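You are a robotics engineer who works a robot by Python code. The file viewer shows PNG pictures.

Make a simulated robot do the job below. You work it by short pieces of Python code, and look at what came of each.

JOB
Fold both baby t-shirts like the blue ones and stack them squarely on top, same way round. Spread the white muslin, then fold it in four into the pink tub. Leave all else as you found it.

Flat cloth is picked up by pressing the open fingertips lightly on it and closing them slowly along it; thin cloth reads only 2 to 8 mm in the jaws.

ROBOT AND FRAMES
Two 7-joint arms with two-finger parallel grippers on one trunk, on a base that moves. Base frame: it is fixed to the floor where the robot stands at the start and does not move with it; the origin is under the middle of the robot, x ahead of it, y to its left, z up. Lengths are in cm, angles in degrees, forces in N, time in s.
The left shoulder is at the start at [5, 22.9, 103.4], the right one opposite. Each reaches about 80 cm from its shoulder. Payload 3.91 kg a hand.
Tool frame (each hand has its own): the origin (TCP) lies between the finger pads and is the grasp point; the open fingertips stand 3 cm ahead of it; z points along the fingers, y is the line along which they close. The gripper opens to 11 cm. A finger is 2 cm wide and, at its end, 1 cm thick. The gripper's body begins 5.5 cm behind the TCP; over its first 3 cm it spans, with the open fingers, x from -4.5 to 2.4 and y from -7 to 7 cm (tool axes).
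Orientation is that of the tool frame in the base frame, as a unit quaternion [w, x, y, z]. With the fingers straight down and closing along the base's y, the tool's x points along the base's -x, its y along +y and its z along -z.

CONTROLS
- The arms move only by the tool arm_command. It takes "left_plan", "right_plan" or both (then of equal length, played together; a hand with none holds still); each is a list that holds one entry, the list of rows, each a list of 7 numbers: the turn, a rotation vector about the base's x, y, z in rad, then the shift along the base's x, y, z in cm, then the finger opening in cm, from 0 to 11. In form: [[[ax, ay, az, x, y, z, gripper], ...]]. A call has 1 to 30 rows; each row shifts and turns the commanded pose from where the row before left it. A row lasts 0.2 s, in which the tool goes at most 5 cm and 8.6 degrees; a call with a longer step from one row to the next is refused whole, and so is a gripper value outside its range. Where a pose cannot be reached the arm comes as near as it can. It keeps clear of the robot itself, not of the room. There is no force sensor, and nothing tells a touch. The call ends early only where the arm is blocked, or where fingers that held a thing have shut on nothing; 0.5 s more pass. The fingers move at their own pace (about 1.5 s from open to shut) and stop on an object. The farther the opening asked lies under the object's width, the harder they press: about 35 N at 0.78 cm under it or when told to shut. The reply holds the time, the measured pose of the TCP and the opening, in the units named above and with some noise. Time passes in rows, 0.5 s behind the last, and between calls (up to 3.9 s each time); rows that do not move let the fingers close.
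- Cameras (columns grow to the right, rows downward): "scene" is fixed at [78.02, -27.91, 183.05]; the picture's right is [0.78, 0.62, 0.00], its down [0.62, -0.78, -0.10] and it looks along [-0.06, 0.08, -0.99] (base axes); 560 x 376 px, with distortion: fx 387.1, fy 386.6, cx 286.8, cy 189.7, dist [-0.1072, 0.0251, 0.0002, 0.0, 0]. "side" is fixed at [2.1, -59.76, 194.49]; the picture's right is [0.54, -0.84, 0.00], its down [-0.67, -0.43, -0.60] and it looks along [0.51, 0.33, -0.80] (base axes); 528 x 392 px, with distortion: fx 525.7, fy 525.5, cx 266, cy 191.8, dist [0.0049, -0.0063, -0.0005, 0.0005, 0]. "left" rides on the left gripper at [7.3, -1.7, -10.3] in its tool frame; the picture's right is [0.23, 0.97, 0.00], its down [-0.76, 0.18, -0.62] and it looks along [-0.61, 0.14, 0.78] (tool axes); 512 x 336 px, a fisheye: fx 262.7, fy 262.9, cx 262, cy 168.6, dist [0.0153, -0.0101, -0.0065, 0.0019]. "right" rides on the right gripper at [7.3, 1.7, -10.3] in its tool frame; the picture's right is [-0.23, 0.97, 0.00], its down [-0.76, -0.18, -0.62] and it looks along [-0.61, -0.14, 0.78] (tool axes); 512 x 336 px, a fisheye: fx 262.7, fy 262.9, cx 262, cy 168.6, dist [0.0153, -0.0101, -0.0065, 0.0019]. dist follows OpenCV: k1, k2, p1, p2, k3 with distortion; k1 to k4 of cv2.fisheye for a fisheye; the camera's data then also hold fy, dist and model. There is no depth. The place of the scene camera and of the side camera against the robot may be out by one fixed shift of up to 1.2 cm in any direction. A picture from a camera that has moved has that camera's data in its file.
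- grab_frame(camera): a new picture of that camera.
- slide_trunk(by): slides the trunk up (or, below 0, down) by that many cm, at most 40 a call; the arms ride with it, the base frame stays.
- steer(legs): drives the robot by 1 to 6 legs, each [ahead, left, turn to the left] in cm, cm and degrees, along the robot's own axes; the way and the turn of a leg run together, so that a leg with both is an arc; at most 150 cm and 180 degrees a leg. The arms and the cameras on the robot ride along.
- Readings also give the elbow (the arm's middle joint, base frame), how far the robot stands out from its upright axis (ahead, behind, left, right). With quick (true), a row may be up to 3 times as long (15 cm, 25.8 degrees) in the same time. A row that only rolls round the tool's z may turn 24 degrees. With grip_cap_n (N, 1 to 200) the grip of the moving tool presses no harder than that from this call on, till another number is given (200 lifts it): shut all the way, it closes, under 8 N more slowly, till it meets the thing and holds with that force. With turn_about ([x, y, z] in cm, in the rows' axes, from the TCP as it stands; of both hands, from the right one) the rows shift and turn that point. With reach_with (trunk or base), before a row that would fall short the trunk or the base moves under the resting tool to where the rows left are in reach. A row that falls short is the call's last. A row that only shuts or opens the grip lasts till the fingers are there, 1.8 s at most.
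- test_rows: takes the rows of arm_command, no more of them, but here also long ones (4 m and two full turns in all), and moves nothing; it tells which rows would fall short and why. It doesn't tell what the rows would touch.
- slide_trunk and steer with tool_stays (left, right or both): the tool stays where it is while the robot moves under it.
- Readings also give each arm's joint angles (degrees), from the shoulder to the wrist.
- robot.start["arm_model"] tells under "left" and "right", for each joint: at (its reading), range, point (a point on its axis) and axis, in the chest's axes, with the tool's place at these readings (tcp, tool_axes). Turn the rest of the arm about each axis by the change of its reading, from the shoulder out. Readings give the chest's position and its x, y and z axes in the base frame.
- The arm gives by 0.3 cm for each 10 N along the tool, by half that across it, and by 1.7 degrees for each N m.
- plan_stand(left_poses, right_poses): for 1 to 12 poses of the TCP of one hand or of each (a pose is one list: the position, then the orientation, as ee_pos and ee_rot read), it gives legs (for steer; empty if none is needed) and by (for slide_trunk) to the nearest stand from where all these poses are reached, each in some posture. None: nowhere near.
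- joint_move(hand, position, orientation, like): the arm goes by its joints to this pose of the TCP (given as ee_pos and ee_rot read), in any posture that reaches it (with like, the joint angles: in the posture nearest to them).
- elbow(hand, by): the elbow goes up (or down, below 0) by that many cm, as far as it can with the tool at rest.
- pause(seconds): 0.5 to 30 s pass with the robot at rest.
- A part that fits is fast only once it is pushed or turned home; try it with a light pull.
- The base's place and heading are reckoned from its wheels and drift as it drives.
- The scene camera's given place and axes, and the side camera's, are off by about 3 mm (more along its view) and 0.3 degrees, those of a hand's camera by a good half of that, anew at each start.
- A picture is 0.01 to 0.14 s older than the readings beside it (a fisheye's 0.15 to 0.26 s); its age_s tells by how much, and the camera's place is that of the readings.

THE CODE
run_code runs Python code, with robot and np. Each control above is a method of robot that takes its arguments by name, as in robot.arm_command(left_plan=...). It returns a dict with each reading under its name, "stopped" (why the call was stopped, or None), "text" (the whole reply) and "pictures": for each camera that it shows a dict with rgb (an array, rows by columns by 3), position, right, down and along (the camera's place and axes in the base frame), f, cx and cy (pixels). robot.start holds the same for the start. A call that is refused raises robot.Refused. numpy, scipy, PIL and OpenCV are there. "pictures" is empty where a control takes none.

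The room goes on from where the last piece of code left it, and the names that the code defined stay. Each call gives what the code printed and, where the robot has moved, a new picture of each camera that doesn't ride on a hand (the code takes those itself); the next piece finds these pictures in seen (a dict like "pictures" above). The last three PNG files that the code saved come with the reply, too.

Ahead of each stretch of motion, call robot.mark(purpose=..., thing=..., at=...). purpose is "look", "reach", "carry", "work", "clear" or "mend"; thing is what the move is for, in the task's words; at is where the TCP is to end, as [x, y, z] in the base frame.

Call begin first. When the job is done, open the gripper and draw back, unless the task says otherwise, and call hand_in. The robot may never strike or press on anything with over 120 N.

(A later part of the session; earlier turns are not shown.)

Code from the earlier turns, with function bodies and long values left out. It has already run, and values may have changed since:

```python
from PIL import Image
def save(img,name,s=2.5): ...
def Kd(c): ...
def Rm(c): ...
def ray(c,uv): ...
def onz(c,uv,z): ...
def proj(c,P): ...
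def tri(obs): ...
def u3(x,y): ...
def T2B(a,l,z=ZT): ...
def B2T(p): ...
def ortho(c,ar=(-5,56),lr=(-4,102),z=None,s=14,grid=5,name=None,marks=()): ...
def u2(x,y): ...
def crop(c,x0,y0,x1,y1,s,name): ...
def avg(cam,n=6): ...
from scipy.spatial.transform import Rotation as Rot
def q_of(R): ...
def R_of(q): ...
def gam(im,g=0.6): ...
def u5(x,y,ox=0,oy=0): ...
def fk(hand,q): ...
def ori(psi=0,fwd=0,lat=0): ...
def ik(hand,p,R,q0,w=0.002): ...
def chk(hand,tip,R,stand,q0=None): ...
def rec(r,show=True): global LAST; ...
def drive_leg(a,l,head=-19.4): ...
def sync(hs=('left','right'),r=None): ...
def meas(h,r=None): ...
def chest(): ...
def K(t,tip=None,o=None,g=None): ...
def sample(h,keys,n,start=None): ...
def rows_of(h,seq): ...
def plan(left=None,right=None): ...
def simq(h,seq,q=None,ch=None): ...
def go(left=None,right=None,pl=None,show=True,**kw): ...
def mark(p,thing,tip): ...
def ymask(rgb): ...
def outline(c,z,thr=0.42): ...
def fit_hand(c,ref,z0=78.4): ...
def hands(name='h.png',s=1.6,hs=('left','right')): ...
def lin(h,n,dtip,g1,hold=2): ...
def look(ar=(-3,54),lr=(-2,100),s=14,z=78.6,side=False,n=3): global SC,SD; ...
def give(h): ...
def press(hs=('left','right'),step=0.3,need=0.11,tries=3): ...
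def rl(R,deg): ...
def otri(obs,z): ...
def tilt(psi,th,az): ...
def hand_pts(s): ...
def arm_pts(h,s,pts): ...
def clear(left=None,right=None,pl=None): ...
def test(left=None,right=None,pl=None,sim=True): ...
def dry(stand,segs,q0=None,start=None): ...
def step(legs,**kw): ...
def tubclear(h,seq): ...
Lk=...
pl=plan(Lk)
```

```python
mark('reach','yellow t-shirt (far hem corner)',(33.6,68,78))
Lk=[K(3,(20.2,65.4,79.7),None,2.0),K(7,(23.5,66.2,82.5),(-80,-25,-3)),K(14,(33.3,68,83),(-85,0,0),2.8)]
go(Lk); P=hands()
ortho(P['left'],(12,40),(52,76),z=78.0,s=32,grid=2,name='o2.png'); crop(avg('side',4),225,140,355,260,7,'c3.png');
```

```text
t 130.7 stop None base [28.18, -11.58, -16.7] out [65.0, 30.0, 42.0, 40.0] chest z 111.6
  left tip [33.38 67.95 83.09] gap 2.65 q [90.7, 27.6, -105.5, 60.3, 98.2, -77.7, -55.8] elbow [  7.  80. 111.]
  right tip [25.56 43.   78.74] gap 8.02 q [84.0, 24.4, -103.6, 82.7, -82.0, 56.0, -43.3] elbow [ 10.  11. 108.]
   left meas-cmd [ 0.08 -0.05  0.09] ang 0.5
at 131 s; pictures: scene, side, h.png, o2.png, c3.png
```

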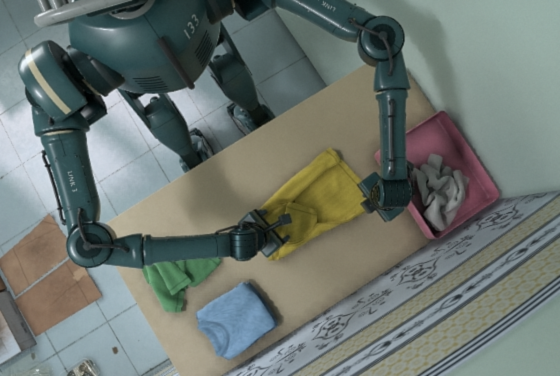

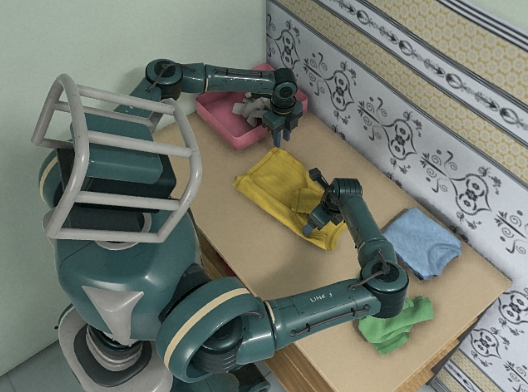

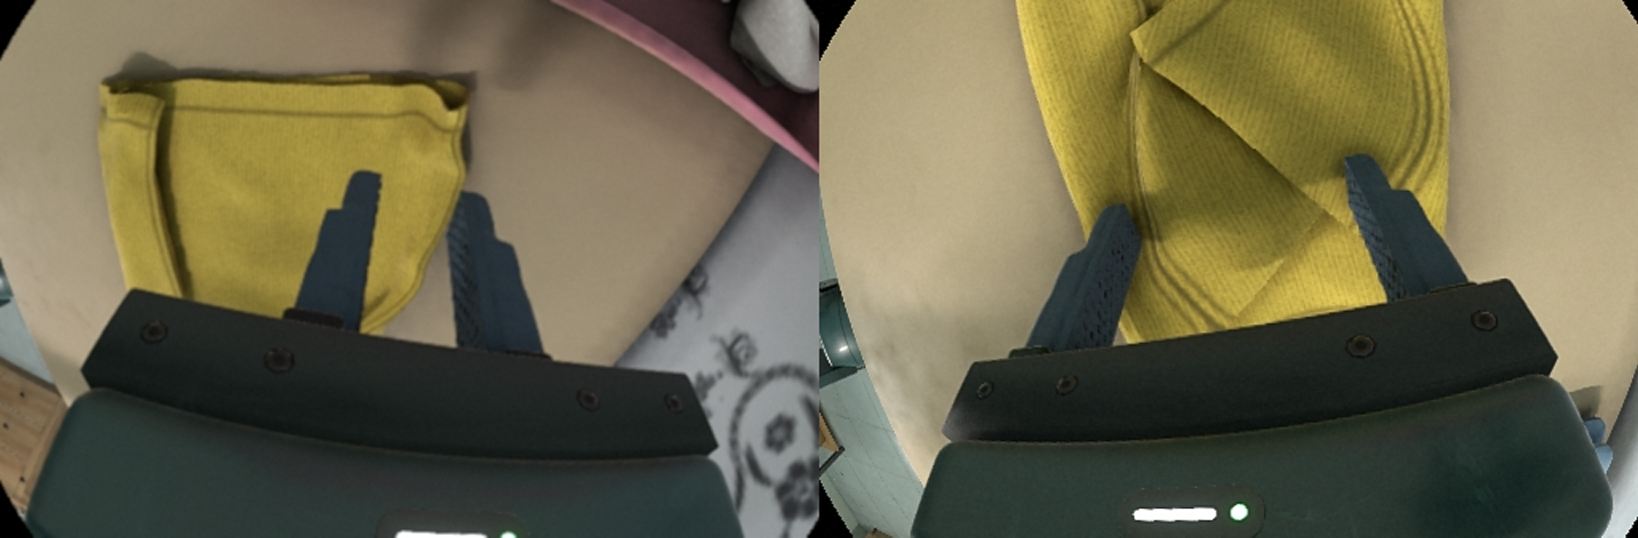

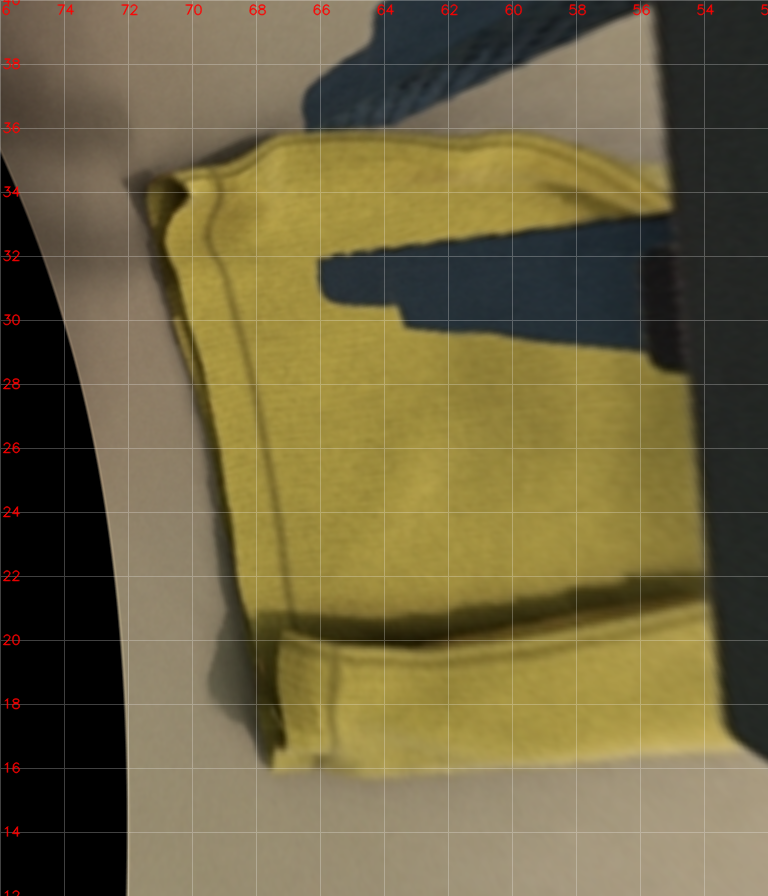

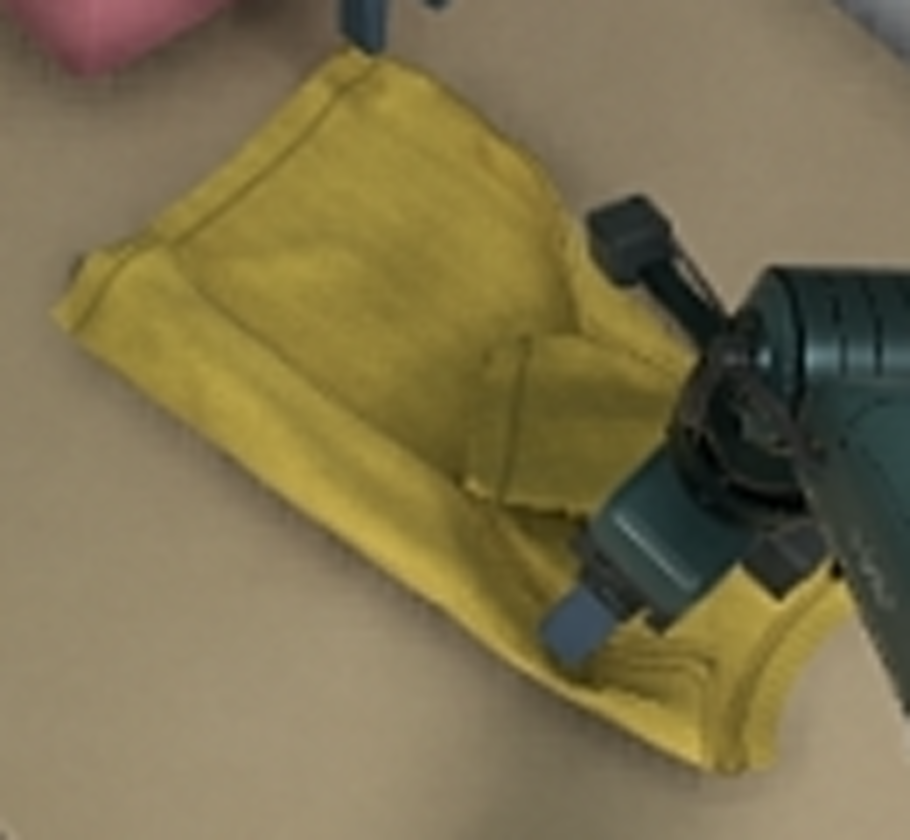

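```python
Lk=[K(5,(34.2,69.2,77.9),(-82,0,0),2.7)]
go(Lk,show=False); go(pl={'left':lin('left',6,(-0.7,-0.1,0),0,1)})
mark('work','yellow t-shirt (fold the far side in)',(26.8,68.1,79.8))
Lk=[K(3,(32.6,69,80.0),(-82,6,0)),K(6,(30.2,68.6,81.0),(-82,15,3)),K(10,(27.0,68.1,79.9),(-82,27,6))]
pl=plan(Lk); test(pl=pl); print('tub',tubclear('left',pl['left']))
```

```text
t 133.6 stop None base [28.18, -11.58, -16.7] out [65.0, 30.0, 42.0, 40.0] chest z 111.6
  left tip [33.56 69.05 77.95] gap 0.23 q [84.9, 26.9, -105.1, 56.2, 95.9, -73.1, -55.6] elbow [  7.  80. 108.]
  right tip [25.56 43.01 78.74] gap 8.02 q [84.0, 24.4, -103.6, 82.7, -82.0, 56.0, -43.3] elbow [ 10.  11. 108.]
   left meas-cmd [ 0.06 -0.05  0.05] ang 0.3
left rows 10 max step 1.12 max turn 3.2
  ik err 0.0 end q [  89.   47. -112.  106.   53.  -62.  -11.] elbow l range 81 89 end elbow [  1.  89. 111.]
every row is in reach
clear: arms 14.5 (row 8), left wall 3.3, back wall 11.3, lowest body z 84.5
tub 3.5
at 134 s; pictures: scene, side
```

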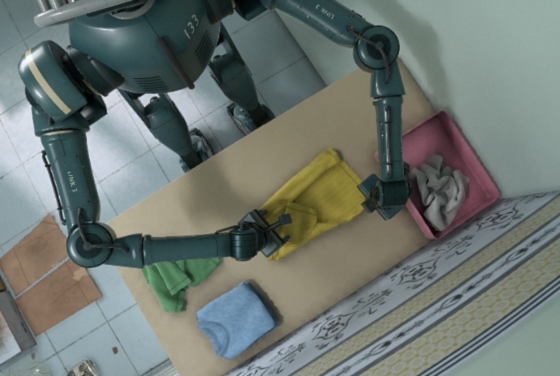

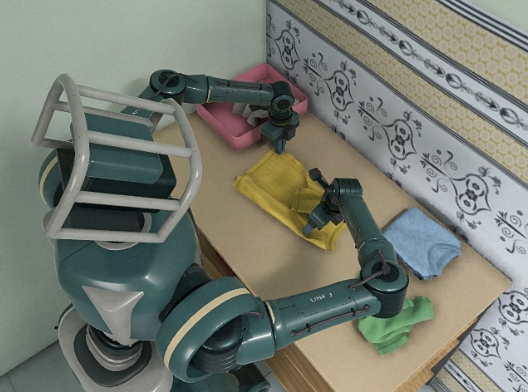

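```python
Rk=[K(6,None),K(10,(24,41,85))]
go(Lk,Rk); P=hands(); look((5,42),(25,75),s=18,z=79.0)
ortho(P['right'],(12,40),(30,54),z=78.6,s=28,grid=2,name='o2.png');
```

```text
t 136.9 stop None base [28.18, -11.58, -16.7] out [54.0, 30.0, 51.0, 44.0] chest z 111.46
  left tip [27.03 68.03 79.9 ] gap 0.24 q [93.0, 45.6, -116.5, 106.4, 54.6, -60.0, -9.1] elbow [  1.  88. 112.]
  right tip [23.99 40.93 84.91] gap 8.03 q [90.6, 30.8, -101.3, 92.7, -80.3, 61.2, -39.2] elbow [  9.   8. 111.]
   left meas-cmd [ 0.03 -0.07 -0.  ] ang 0.1
   right meas-cmd [-0.01 -0.07 -0.09] ang 0.2
at 137 s; pictures: scene, side, h.png, o1.png, o2.png
```

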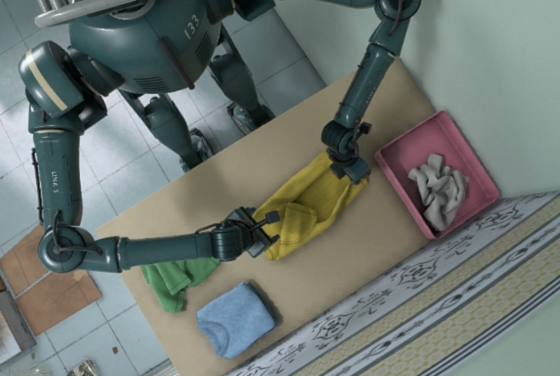

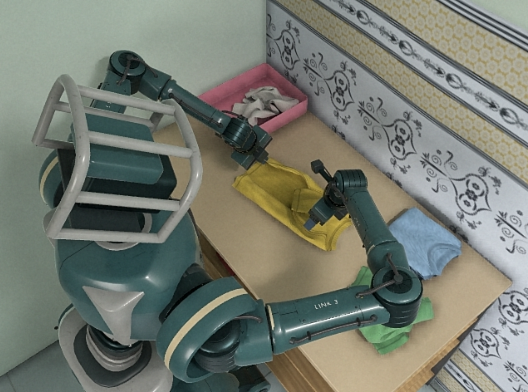

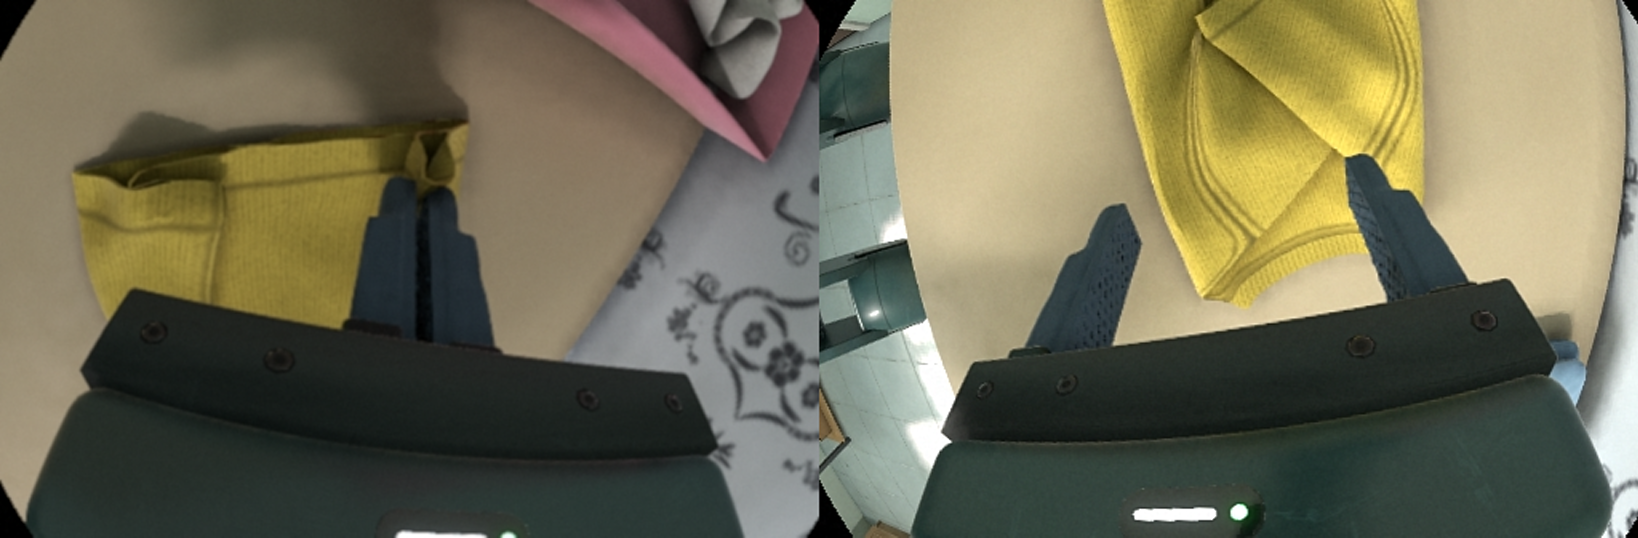

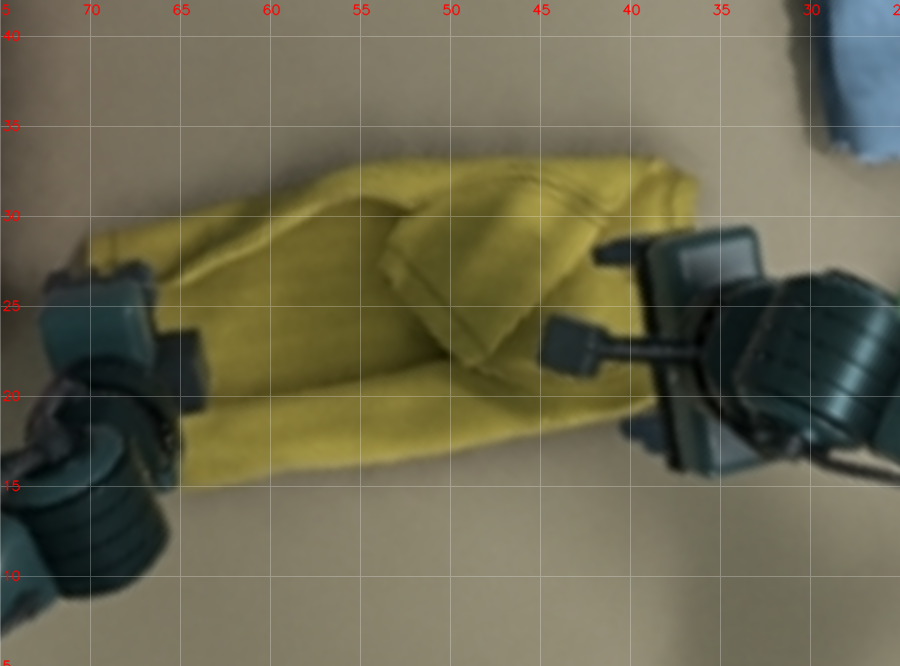

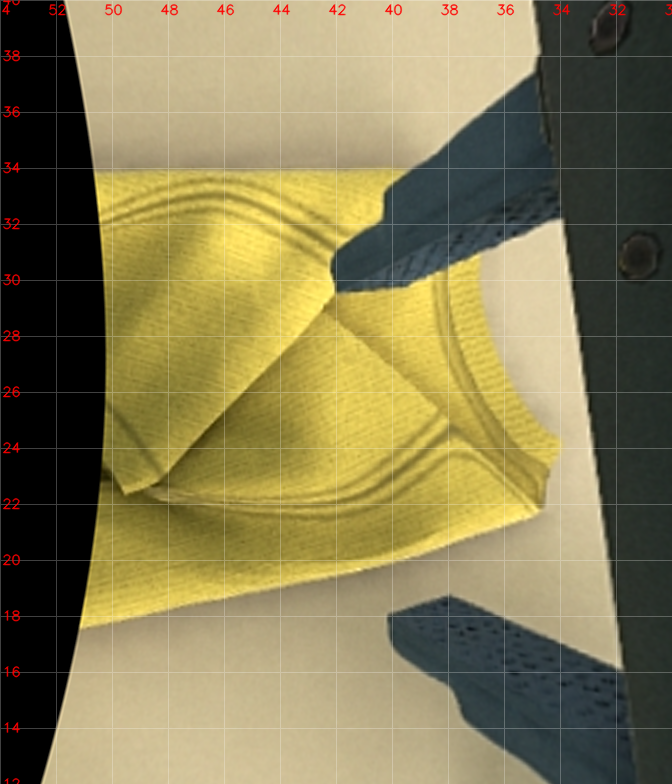

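```python
mark('mend','yellow t-shirt (far sleeve slid toward the hem)',(23.5,49.2,79))
Rk=[K(7,(23.6,49.0,82.8),(-88,0,5),3.2)]
test(None,Rk); go(None,Rk); P=hands(hs=('right',))
ortho(P['right'],(14,36),(38,58),z=79.0,s=36,grid=2,name='o2.png'); print(B2T(P['right']['position']))
```

```text
right rows 7 max step 1.58 max turn 2.4
  ik err 0.0 end q [  92.    7. -106.   77.  -82.   71.  -22.] elbow l range 9 20 end elbow [ 12.  20. 112.]
every row is in reach
clear: arms 5.1 (row 6), left wall 3.7, back wall 20.4, lowest body z 84.5
t 138.9 stop None base [28.18, -11.58, -16.7] out [54.0, 30.0, 51.0, 31.0] chest z 111.46
  left tip [27.02 68.03 79.89] gap 0.24 q [92.9, 45.6, -116.5, 106.4, 54.7, -60.0, -9.1] elbow [  1.  88. 112.]
  right tip [23.57 48.92 82.73] gap 3.18 q [92.0, 7.2, -105.7, 76.8, -83.0, 70.9, -21.5] elbow [ 12.  20. 112.]
   right meas-cmd [-0.03 -0.08 -0.07] ang 0.4
[25.1719204  55.02532529 96.54      ]
at 139 s; pictures: scene, side, h.png, o2.png
```

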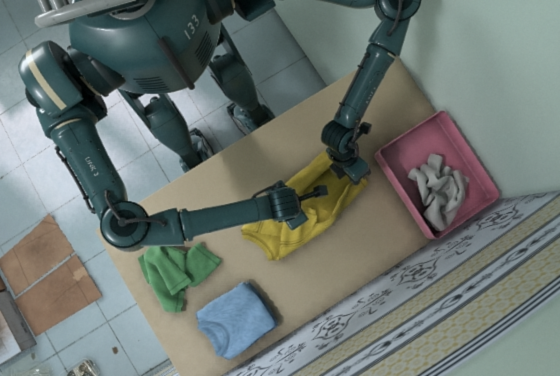

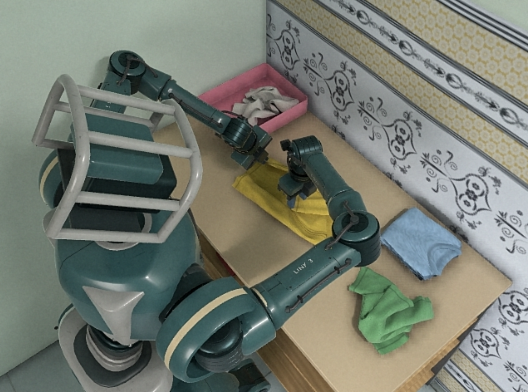

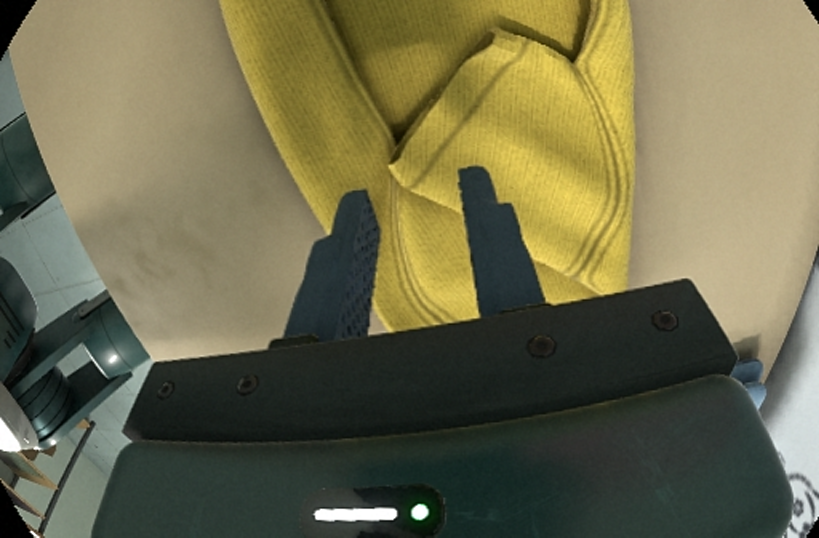

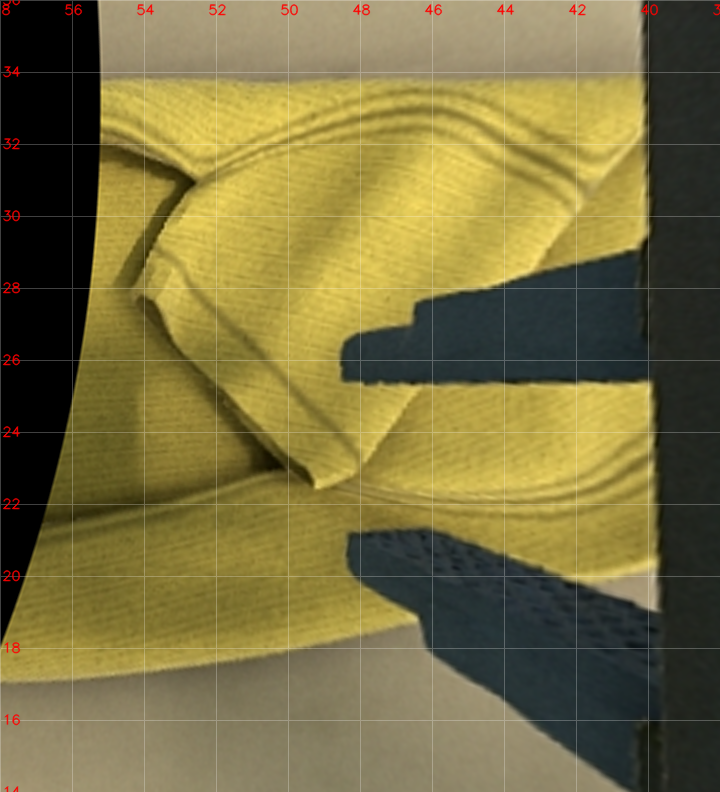

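```python
go(None,[K(4,(23.6,49.0,78.8))],show=False); go(pl={'right':lin('right',6,(-1.0,0,0),0,1)})
Rk=[K(3,(22.5,48,81.0),(-95,8,3)),K(8,(21.9,44.2,80.5),(-112,22,0))]
test(None,Rk); go(None,Rk); P=hands(); look((5,42),(25,75),s=18,z=79.0)
```

```text
t 142.3 stop None base [28.18, -11.58, -16.7] out [54.0, 30.0, 51.0, 31.0] chest z 111.45
  left tip [27.02 68.03 79.89] gap 0.24 q [93.0, 45.6, -116.5, 106.4, 54.7, -60.0, -9.1] elbow [  1.  88. 112.]
  right tip [22.52 48.97 78.75] gap 0.51 q [89.0, 6.5, -109.0, 77.4, -85.4, 66.4, -19.7] elbow [ 12.  21. 110.]
   right meas-cmd [-0.08 -0.03 -0.05] ang 0.3
right rows 8 max step 1.07 max turn 4.4
  ik err 0.0 end q [  96.   12. -117.  102. -113.   66.   33.] elbow l range 17 20 end elbow [ 12.  17. 114.]
every row is in reach
clear: arms 5.0 (row 2), left wall 3.7, back wall 22.4, lowest body z 84.5
t 144.5 stop None base [28.18, -11.58, -16.7] out [54.0, 30.0, 51.0, 33.0] chest z 111.45
  left tip [27.02 68.04 79.89] gap 0.24 q [93.0, 45.6, -116.5, 106.4, 54.7, -60.0, -9.1] elbow [  1.  88. 112.]
  right tip [21.82 44.2  80.5 ] gap 0.49 q [97.2, 12.0, -117.6, 102.5, -112.9, 65.7, 33.4] elbow [ 12.  17. 114.]
   right meas-cmd [-0.08 -0.    0.  ] ang 0.4
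at 145 s; pictures: scene, side, h.png, o1.png
```

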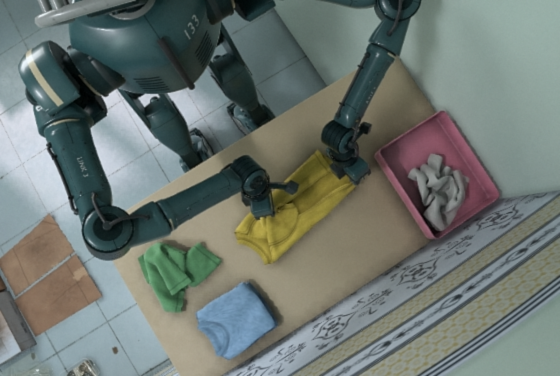

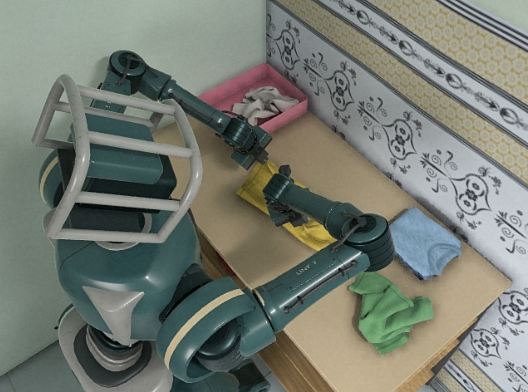

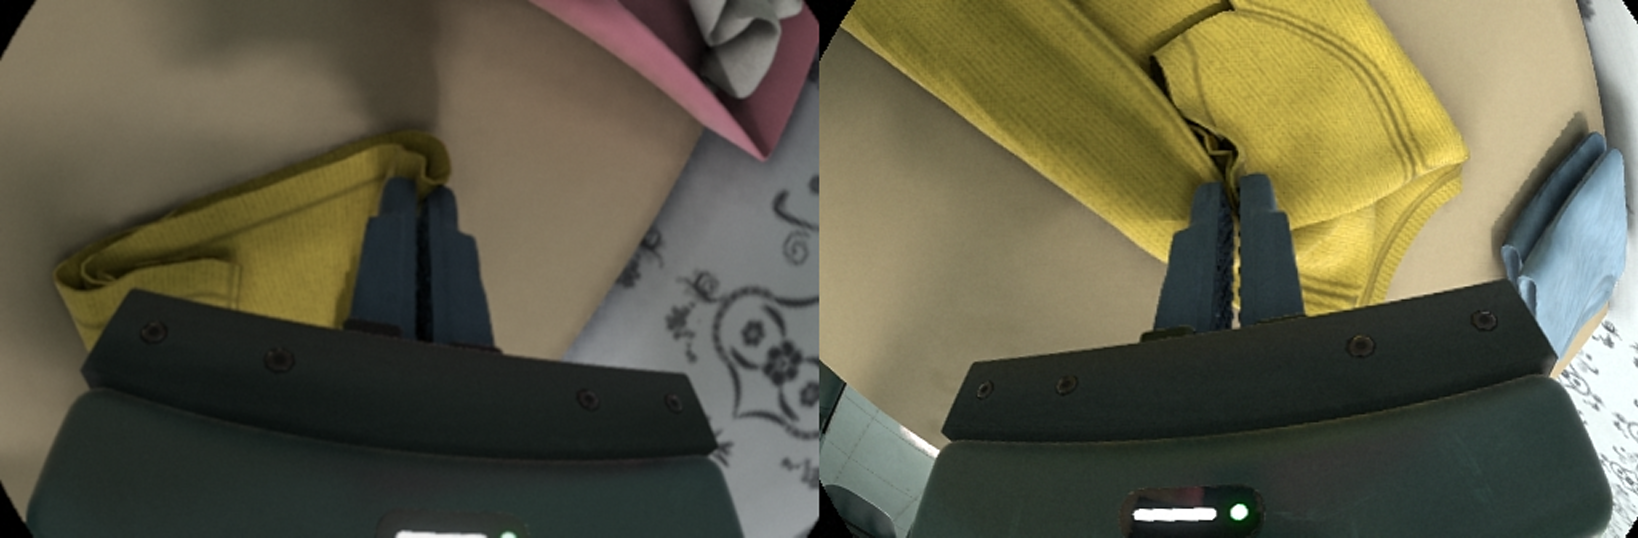

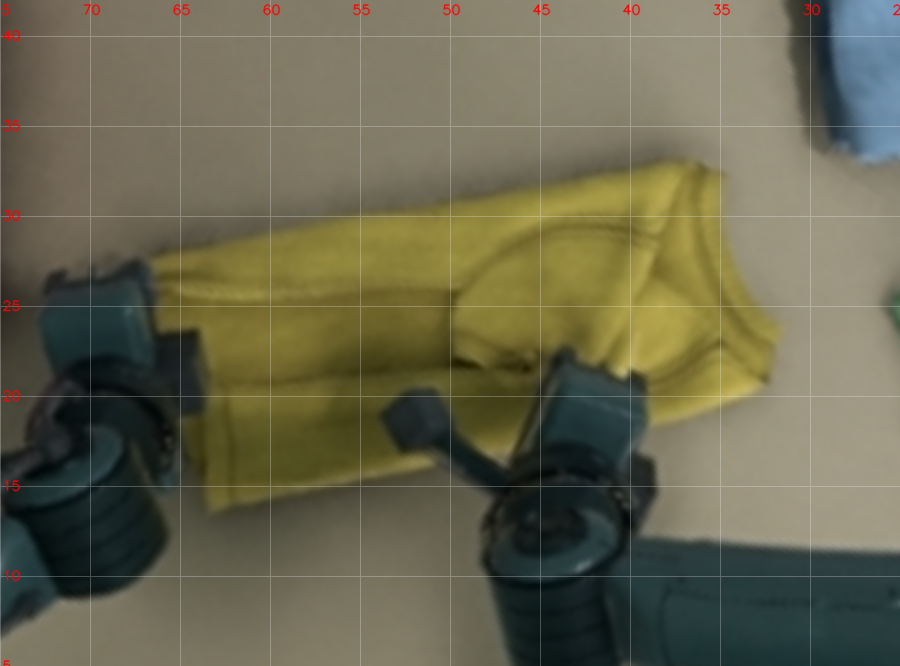

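```python
mark('clear','yellow t-shirt',(26,67,88))
Lk=[K(2,(26.6,67.6,79.6)),K(5,(25.6,67.4,79.5),(-80,22,6),2.0),K(8,(24.2,67.2,80.2),(-80,14,3)),K(16,(29,68,88),(-135,4,0),2.6)]
Rk=[K(1,(21.7,44.2,80.0)),K(4,(21.2,44.2,80.0),(-112,18,0),2.6),K(7,(20,44.2,83),(-105,18,0)),K(16,(15,45,89),(-45,22,5),2.6)]
test(Lk,Rk); go(Lk,Rk); P=hands(); look((5,42),(25,75),s=18,z=79.0)
ortho(P['left'],(10,34),(54,74),z=78.2,s=36,grid=2,name='o2.png');
```

```text
left rows 16 max step 1.99 max turn 7.0
  ik err 0.0 end q [ 100.   39. -108.   83.   96.  -76.  -94.] elbow l range 85 88 end elbow [  4.  85. 115.]
right rows 16 max step 1.33 max turn 6.6
  ik err 0.0 end q [ 112.   14. -115.  120. -104.   65.  -23.] elbow l range 16 17 end elbow [ 10.  16. 122.]
every row is in reach
clear: arms 6.7 (row 6), left wall 3.8, back wall 17.1, lowest body z 84.2
t 148.6 stop None base [28.18, -11.57, -16.7] out [60.0, 30.0, 48.0, 35.0] chest z 111.52
  left tip [29.   67.98 87.96] gap 2.63 q [100.6, 38.2, -109.4, 83.1, 97.2, -75.5, -94.4] elbow [  4.  85. 116.]
  right tip [14.93 44.97 88.96] gap 2.58 q [112.6, 14.0, -115.0, 119.9, -104.0, 64.6, -23.0] elbow [ 10.  16. 123.]
   left meas-cmd [ 0.   -0.02 -0.04] ang 0.2
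   right meas-cmd [-0.07 -0.03 -0.04] ang 0.2
at 149 s; pictures: scene, side, h.png, o1.png, o2.png
```

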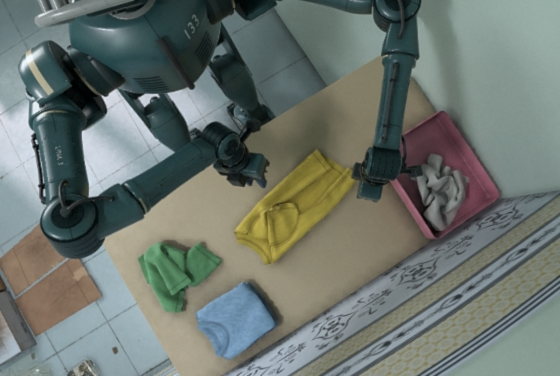

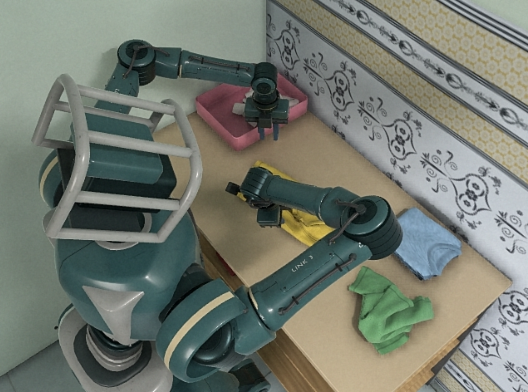

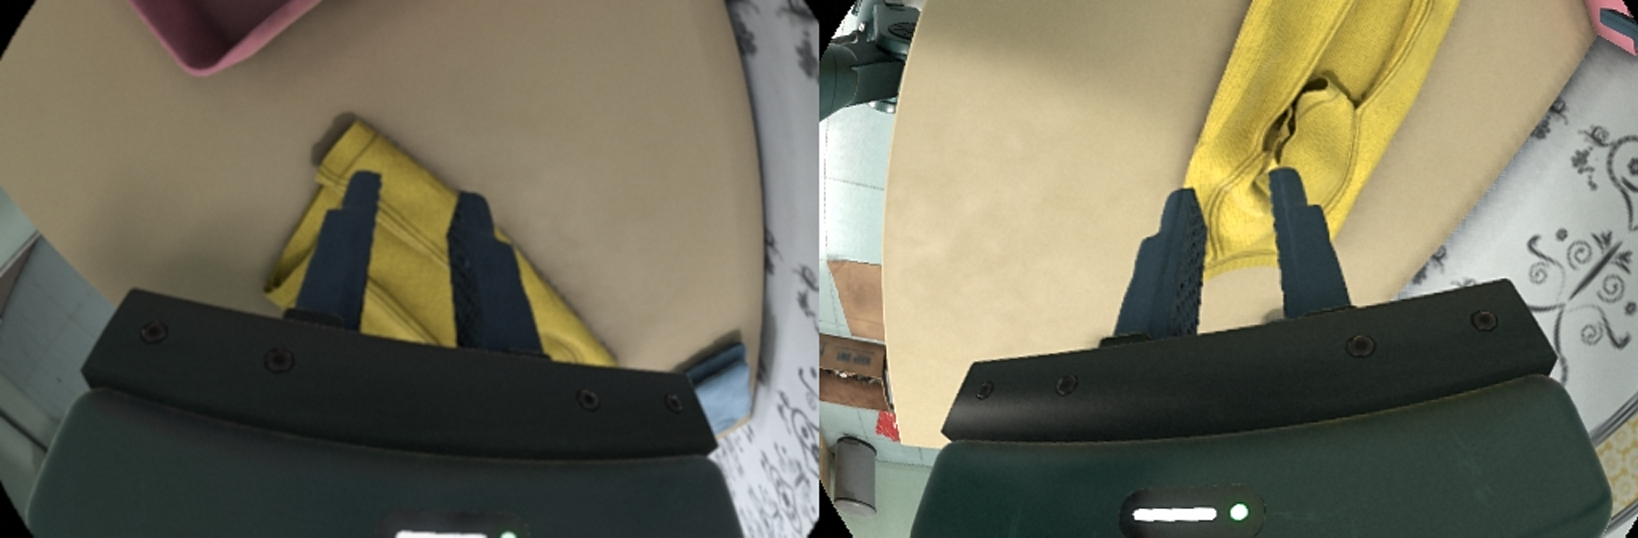

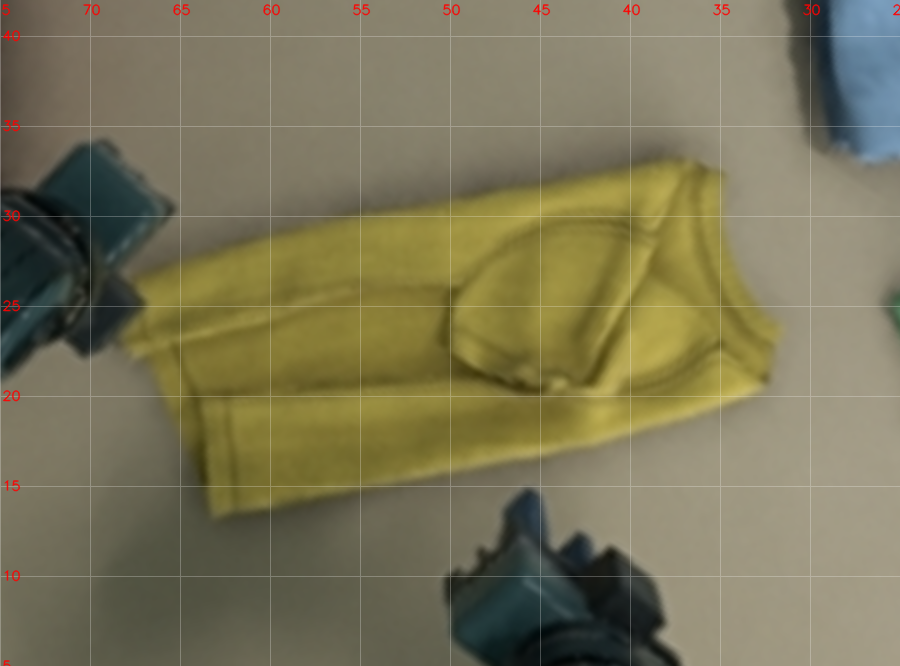

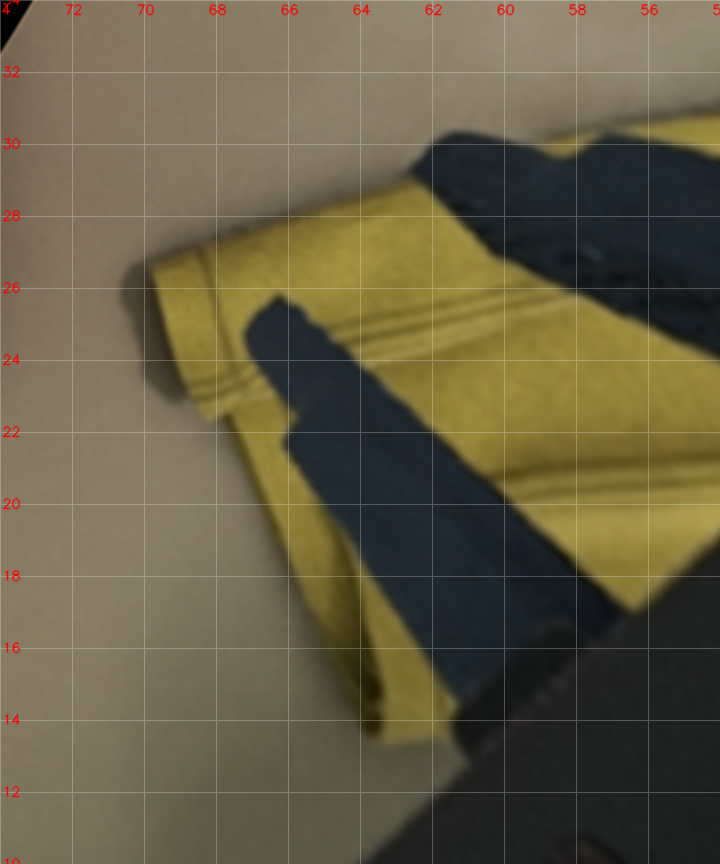

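```python
def roll(R,deg,axis_az):
    ax=np.array([np.cos(np.radians(axis_az)),np.sin(np.radians(axis_az)),0]); return Rot.from_rotvec(ax*np.radians(deg)).as_matrix()@R
# roll>0 about the ridge axis: fingers point to +l
RLg=roll(tilt(-158,3,22),-5,22); RRg=roll(tilt(22,28,22),-5,22)
Lk=[K(10,(25.0,67.6,82.0),RLg,2.7)]; Rk=[K(10,(17.5,63.7,82.4),RRg,2.7)]
test(Lk,Rk)
Lk2=[K(10,(25.0,67.6,82.0),RLg,2.7),K(14,(25,67.6,78))]; Rk2=[K(10,(17.5,63.7,82.4),RRg,2.7),K(14,(17.5,63.7,78.6))]
test(Lk2,Rk2)
```

```text
left rows 10 max step 0.9 max turn 2.3
  ik err 0.0 end q [  95.   44. -111.   93.   92.  -66. -112.] elbow l range 86 88 end elbow [  2.  88. 113.]
right rows 10 max step 2.47 max turn 6.8
  ik err 0.0 end q [ 102.  -22. -120.   80. -104.   60.  -90.] elbow l range 18 35 end elbow [  8.  35. 116.]
every row is in reach
clear: arms 3.8 (row 9), left wall 4.2, back wall 17.1, lowest body z 88.5
left rows 14 max step 1.11 max turn 2.3
  ik err 0.0 end q [  91.   43. -113.   91.   89.  -62. -112.] elbow l range 86 88 end elbow [  2.  87. 111.]
right rows 14 max step 3.19 max turn 6.8
  ik err 0.0 end q [  94.  -22. -120.   77. -110.   61.  -90.] elbow l range 20 35 end elbow [  9.  35. 113.]
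every row is in reach
clear: arms 2.9 (row 6), left wall 4.2, back wall 17.5, lowest body z 84.7
at 149 s; pictures: scene, side
```

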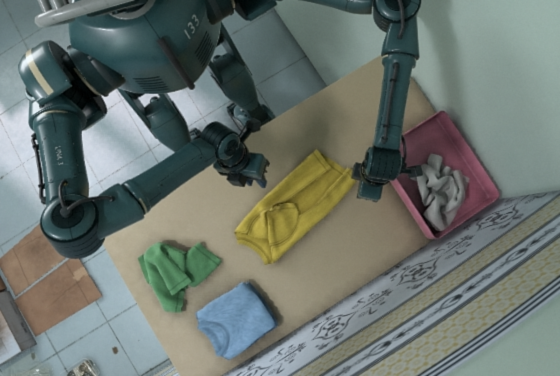

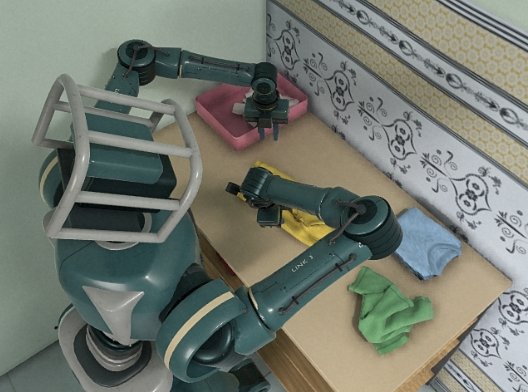

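```python
print('tub',tubclear('left',plan(Lk2,Rk2)['left']))
mark('reach','yellow t-shirt (hem)',(25,67.6,78))
go(Lk,Rk); P=hands()
a=ortho(P['left'],(12,32),(58,74),z=77.9,s=40,grid=2); b=ortho(P['right'],(10,30),(56,72),z=78.1,s=40,grid=2); Image.fromarray(np.hstack([a,b])).save('o1.png'); print(B2T(P['left']['position']),B2T(P['right']['position']))
```

```text
tub 0.7
t 151.1 stop None base [28.18, -11.58, -16.7] out [59.0, 30.0, 50.0, 30.0] chest z 111.41
  left tip [25.02 67.52 82.01] gap 2.63 q [95.0, 44.4, -110.7, 93.5, 91.5, -66.9, -111.5] elbow [  2.  88. 113.]
  right tip [17.39 63.73 82.39] gap 2.58 q [96.0, -19.0, -113.6, 80.3, -110.2, 66.9, -92.5] elbow [  9.  34. 114.]
   left meas-cmd [ 0.02 -0.08  0.01] ang 0.4
   right meas-cmd [-0.11  0.03 -0.01] ang 0.2
[29.86138989 72.53726624 95.52      ] [ 5.00783974 61.13446198 90.52      ]
at 151 s; pictures: scene, side, h.png, o1.png
```

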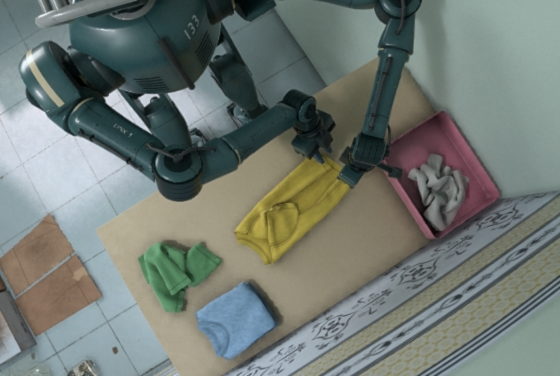

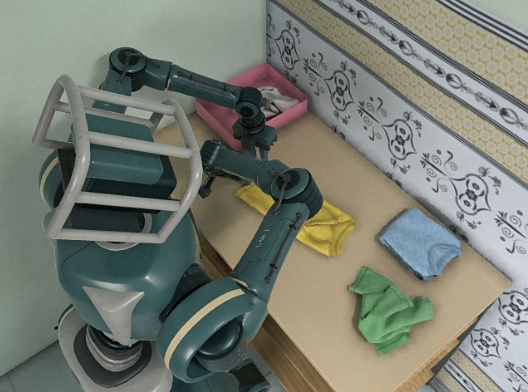

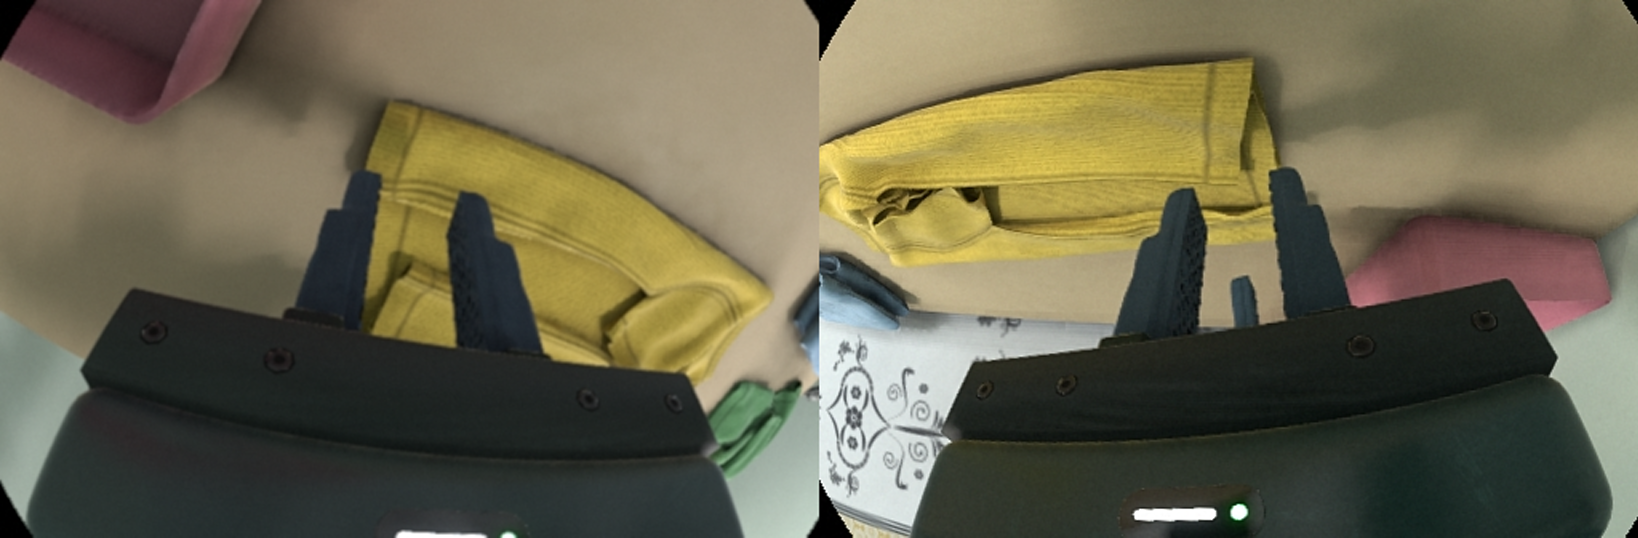

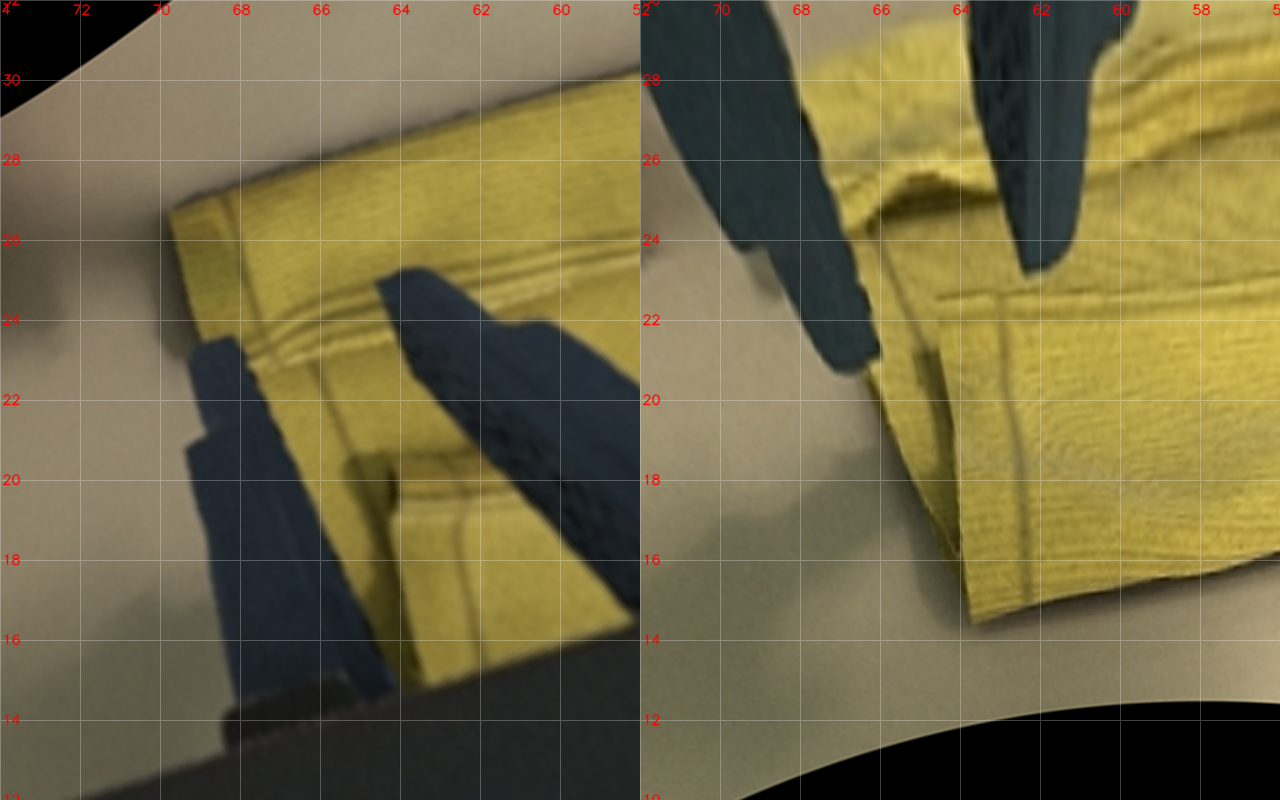

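```python
go([K(4,(25.1,67.8,78.8)),K(6,(25.1,67.8,77.85))],[K(4,(17.7,63.4,79.4)),K(6,(17.7,63.4,78.4))],show=False)
if press(need=0.08,step=0.25):
    P0=hands('h0.png')
    mark('work','yellow t-shirt (fold the hem up to the neck)',(30.5,39,84))
    go(pl={'left':lin('left',6,(0.35,-0.85,0),0,1),'right':lin('right',6,(0.35,-0.85,0),0,1)})
P=hands()
```

```text
{'left': (0.23, array([25.15, 67.66, 78.08])), 'right': (0.18, array([17.66, 63.37, 78.58]))}
t 154.3 stop None base [28.17, -11.57, -16.7] out [59.0, 30.0, 49.0, 30.0] chest z 111.82
  left tip [25.49 66.97 78.08] gap 0.45 q [90.0, 41.6, -111.8, 89.9, 88.4, -62.3, -111.3] elbow [  3.  87. 111.]
  right tip [17.9  62.6  78.59] gap 0.39 q [86.0, -16.3, -112.6, 79.1, -120.6, 69.1, -93.3] elbow [ 10.  32. 109.]
   left meas-cmd [0.04 0.02 0.23] ang 0.6
   right meas-cmd [-0.15  0.05  0.19] ang 0.3
at 154 s; pictures: scene, side, h0.png, h.png
```

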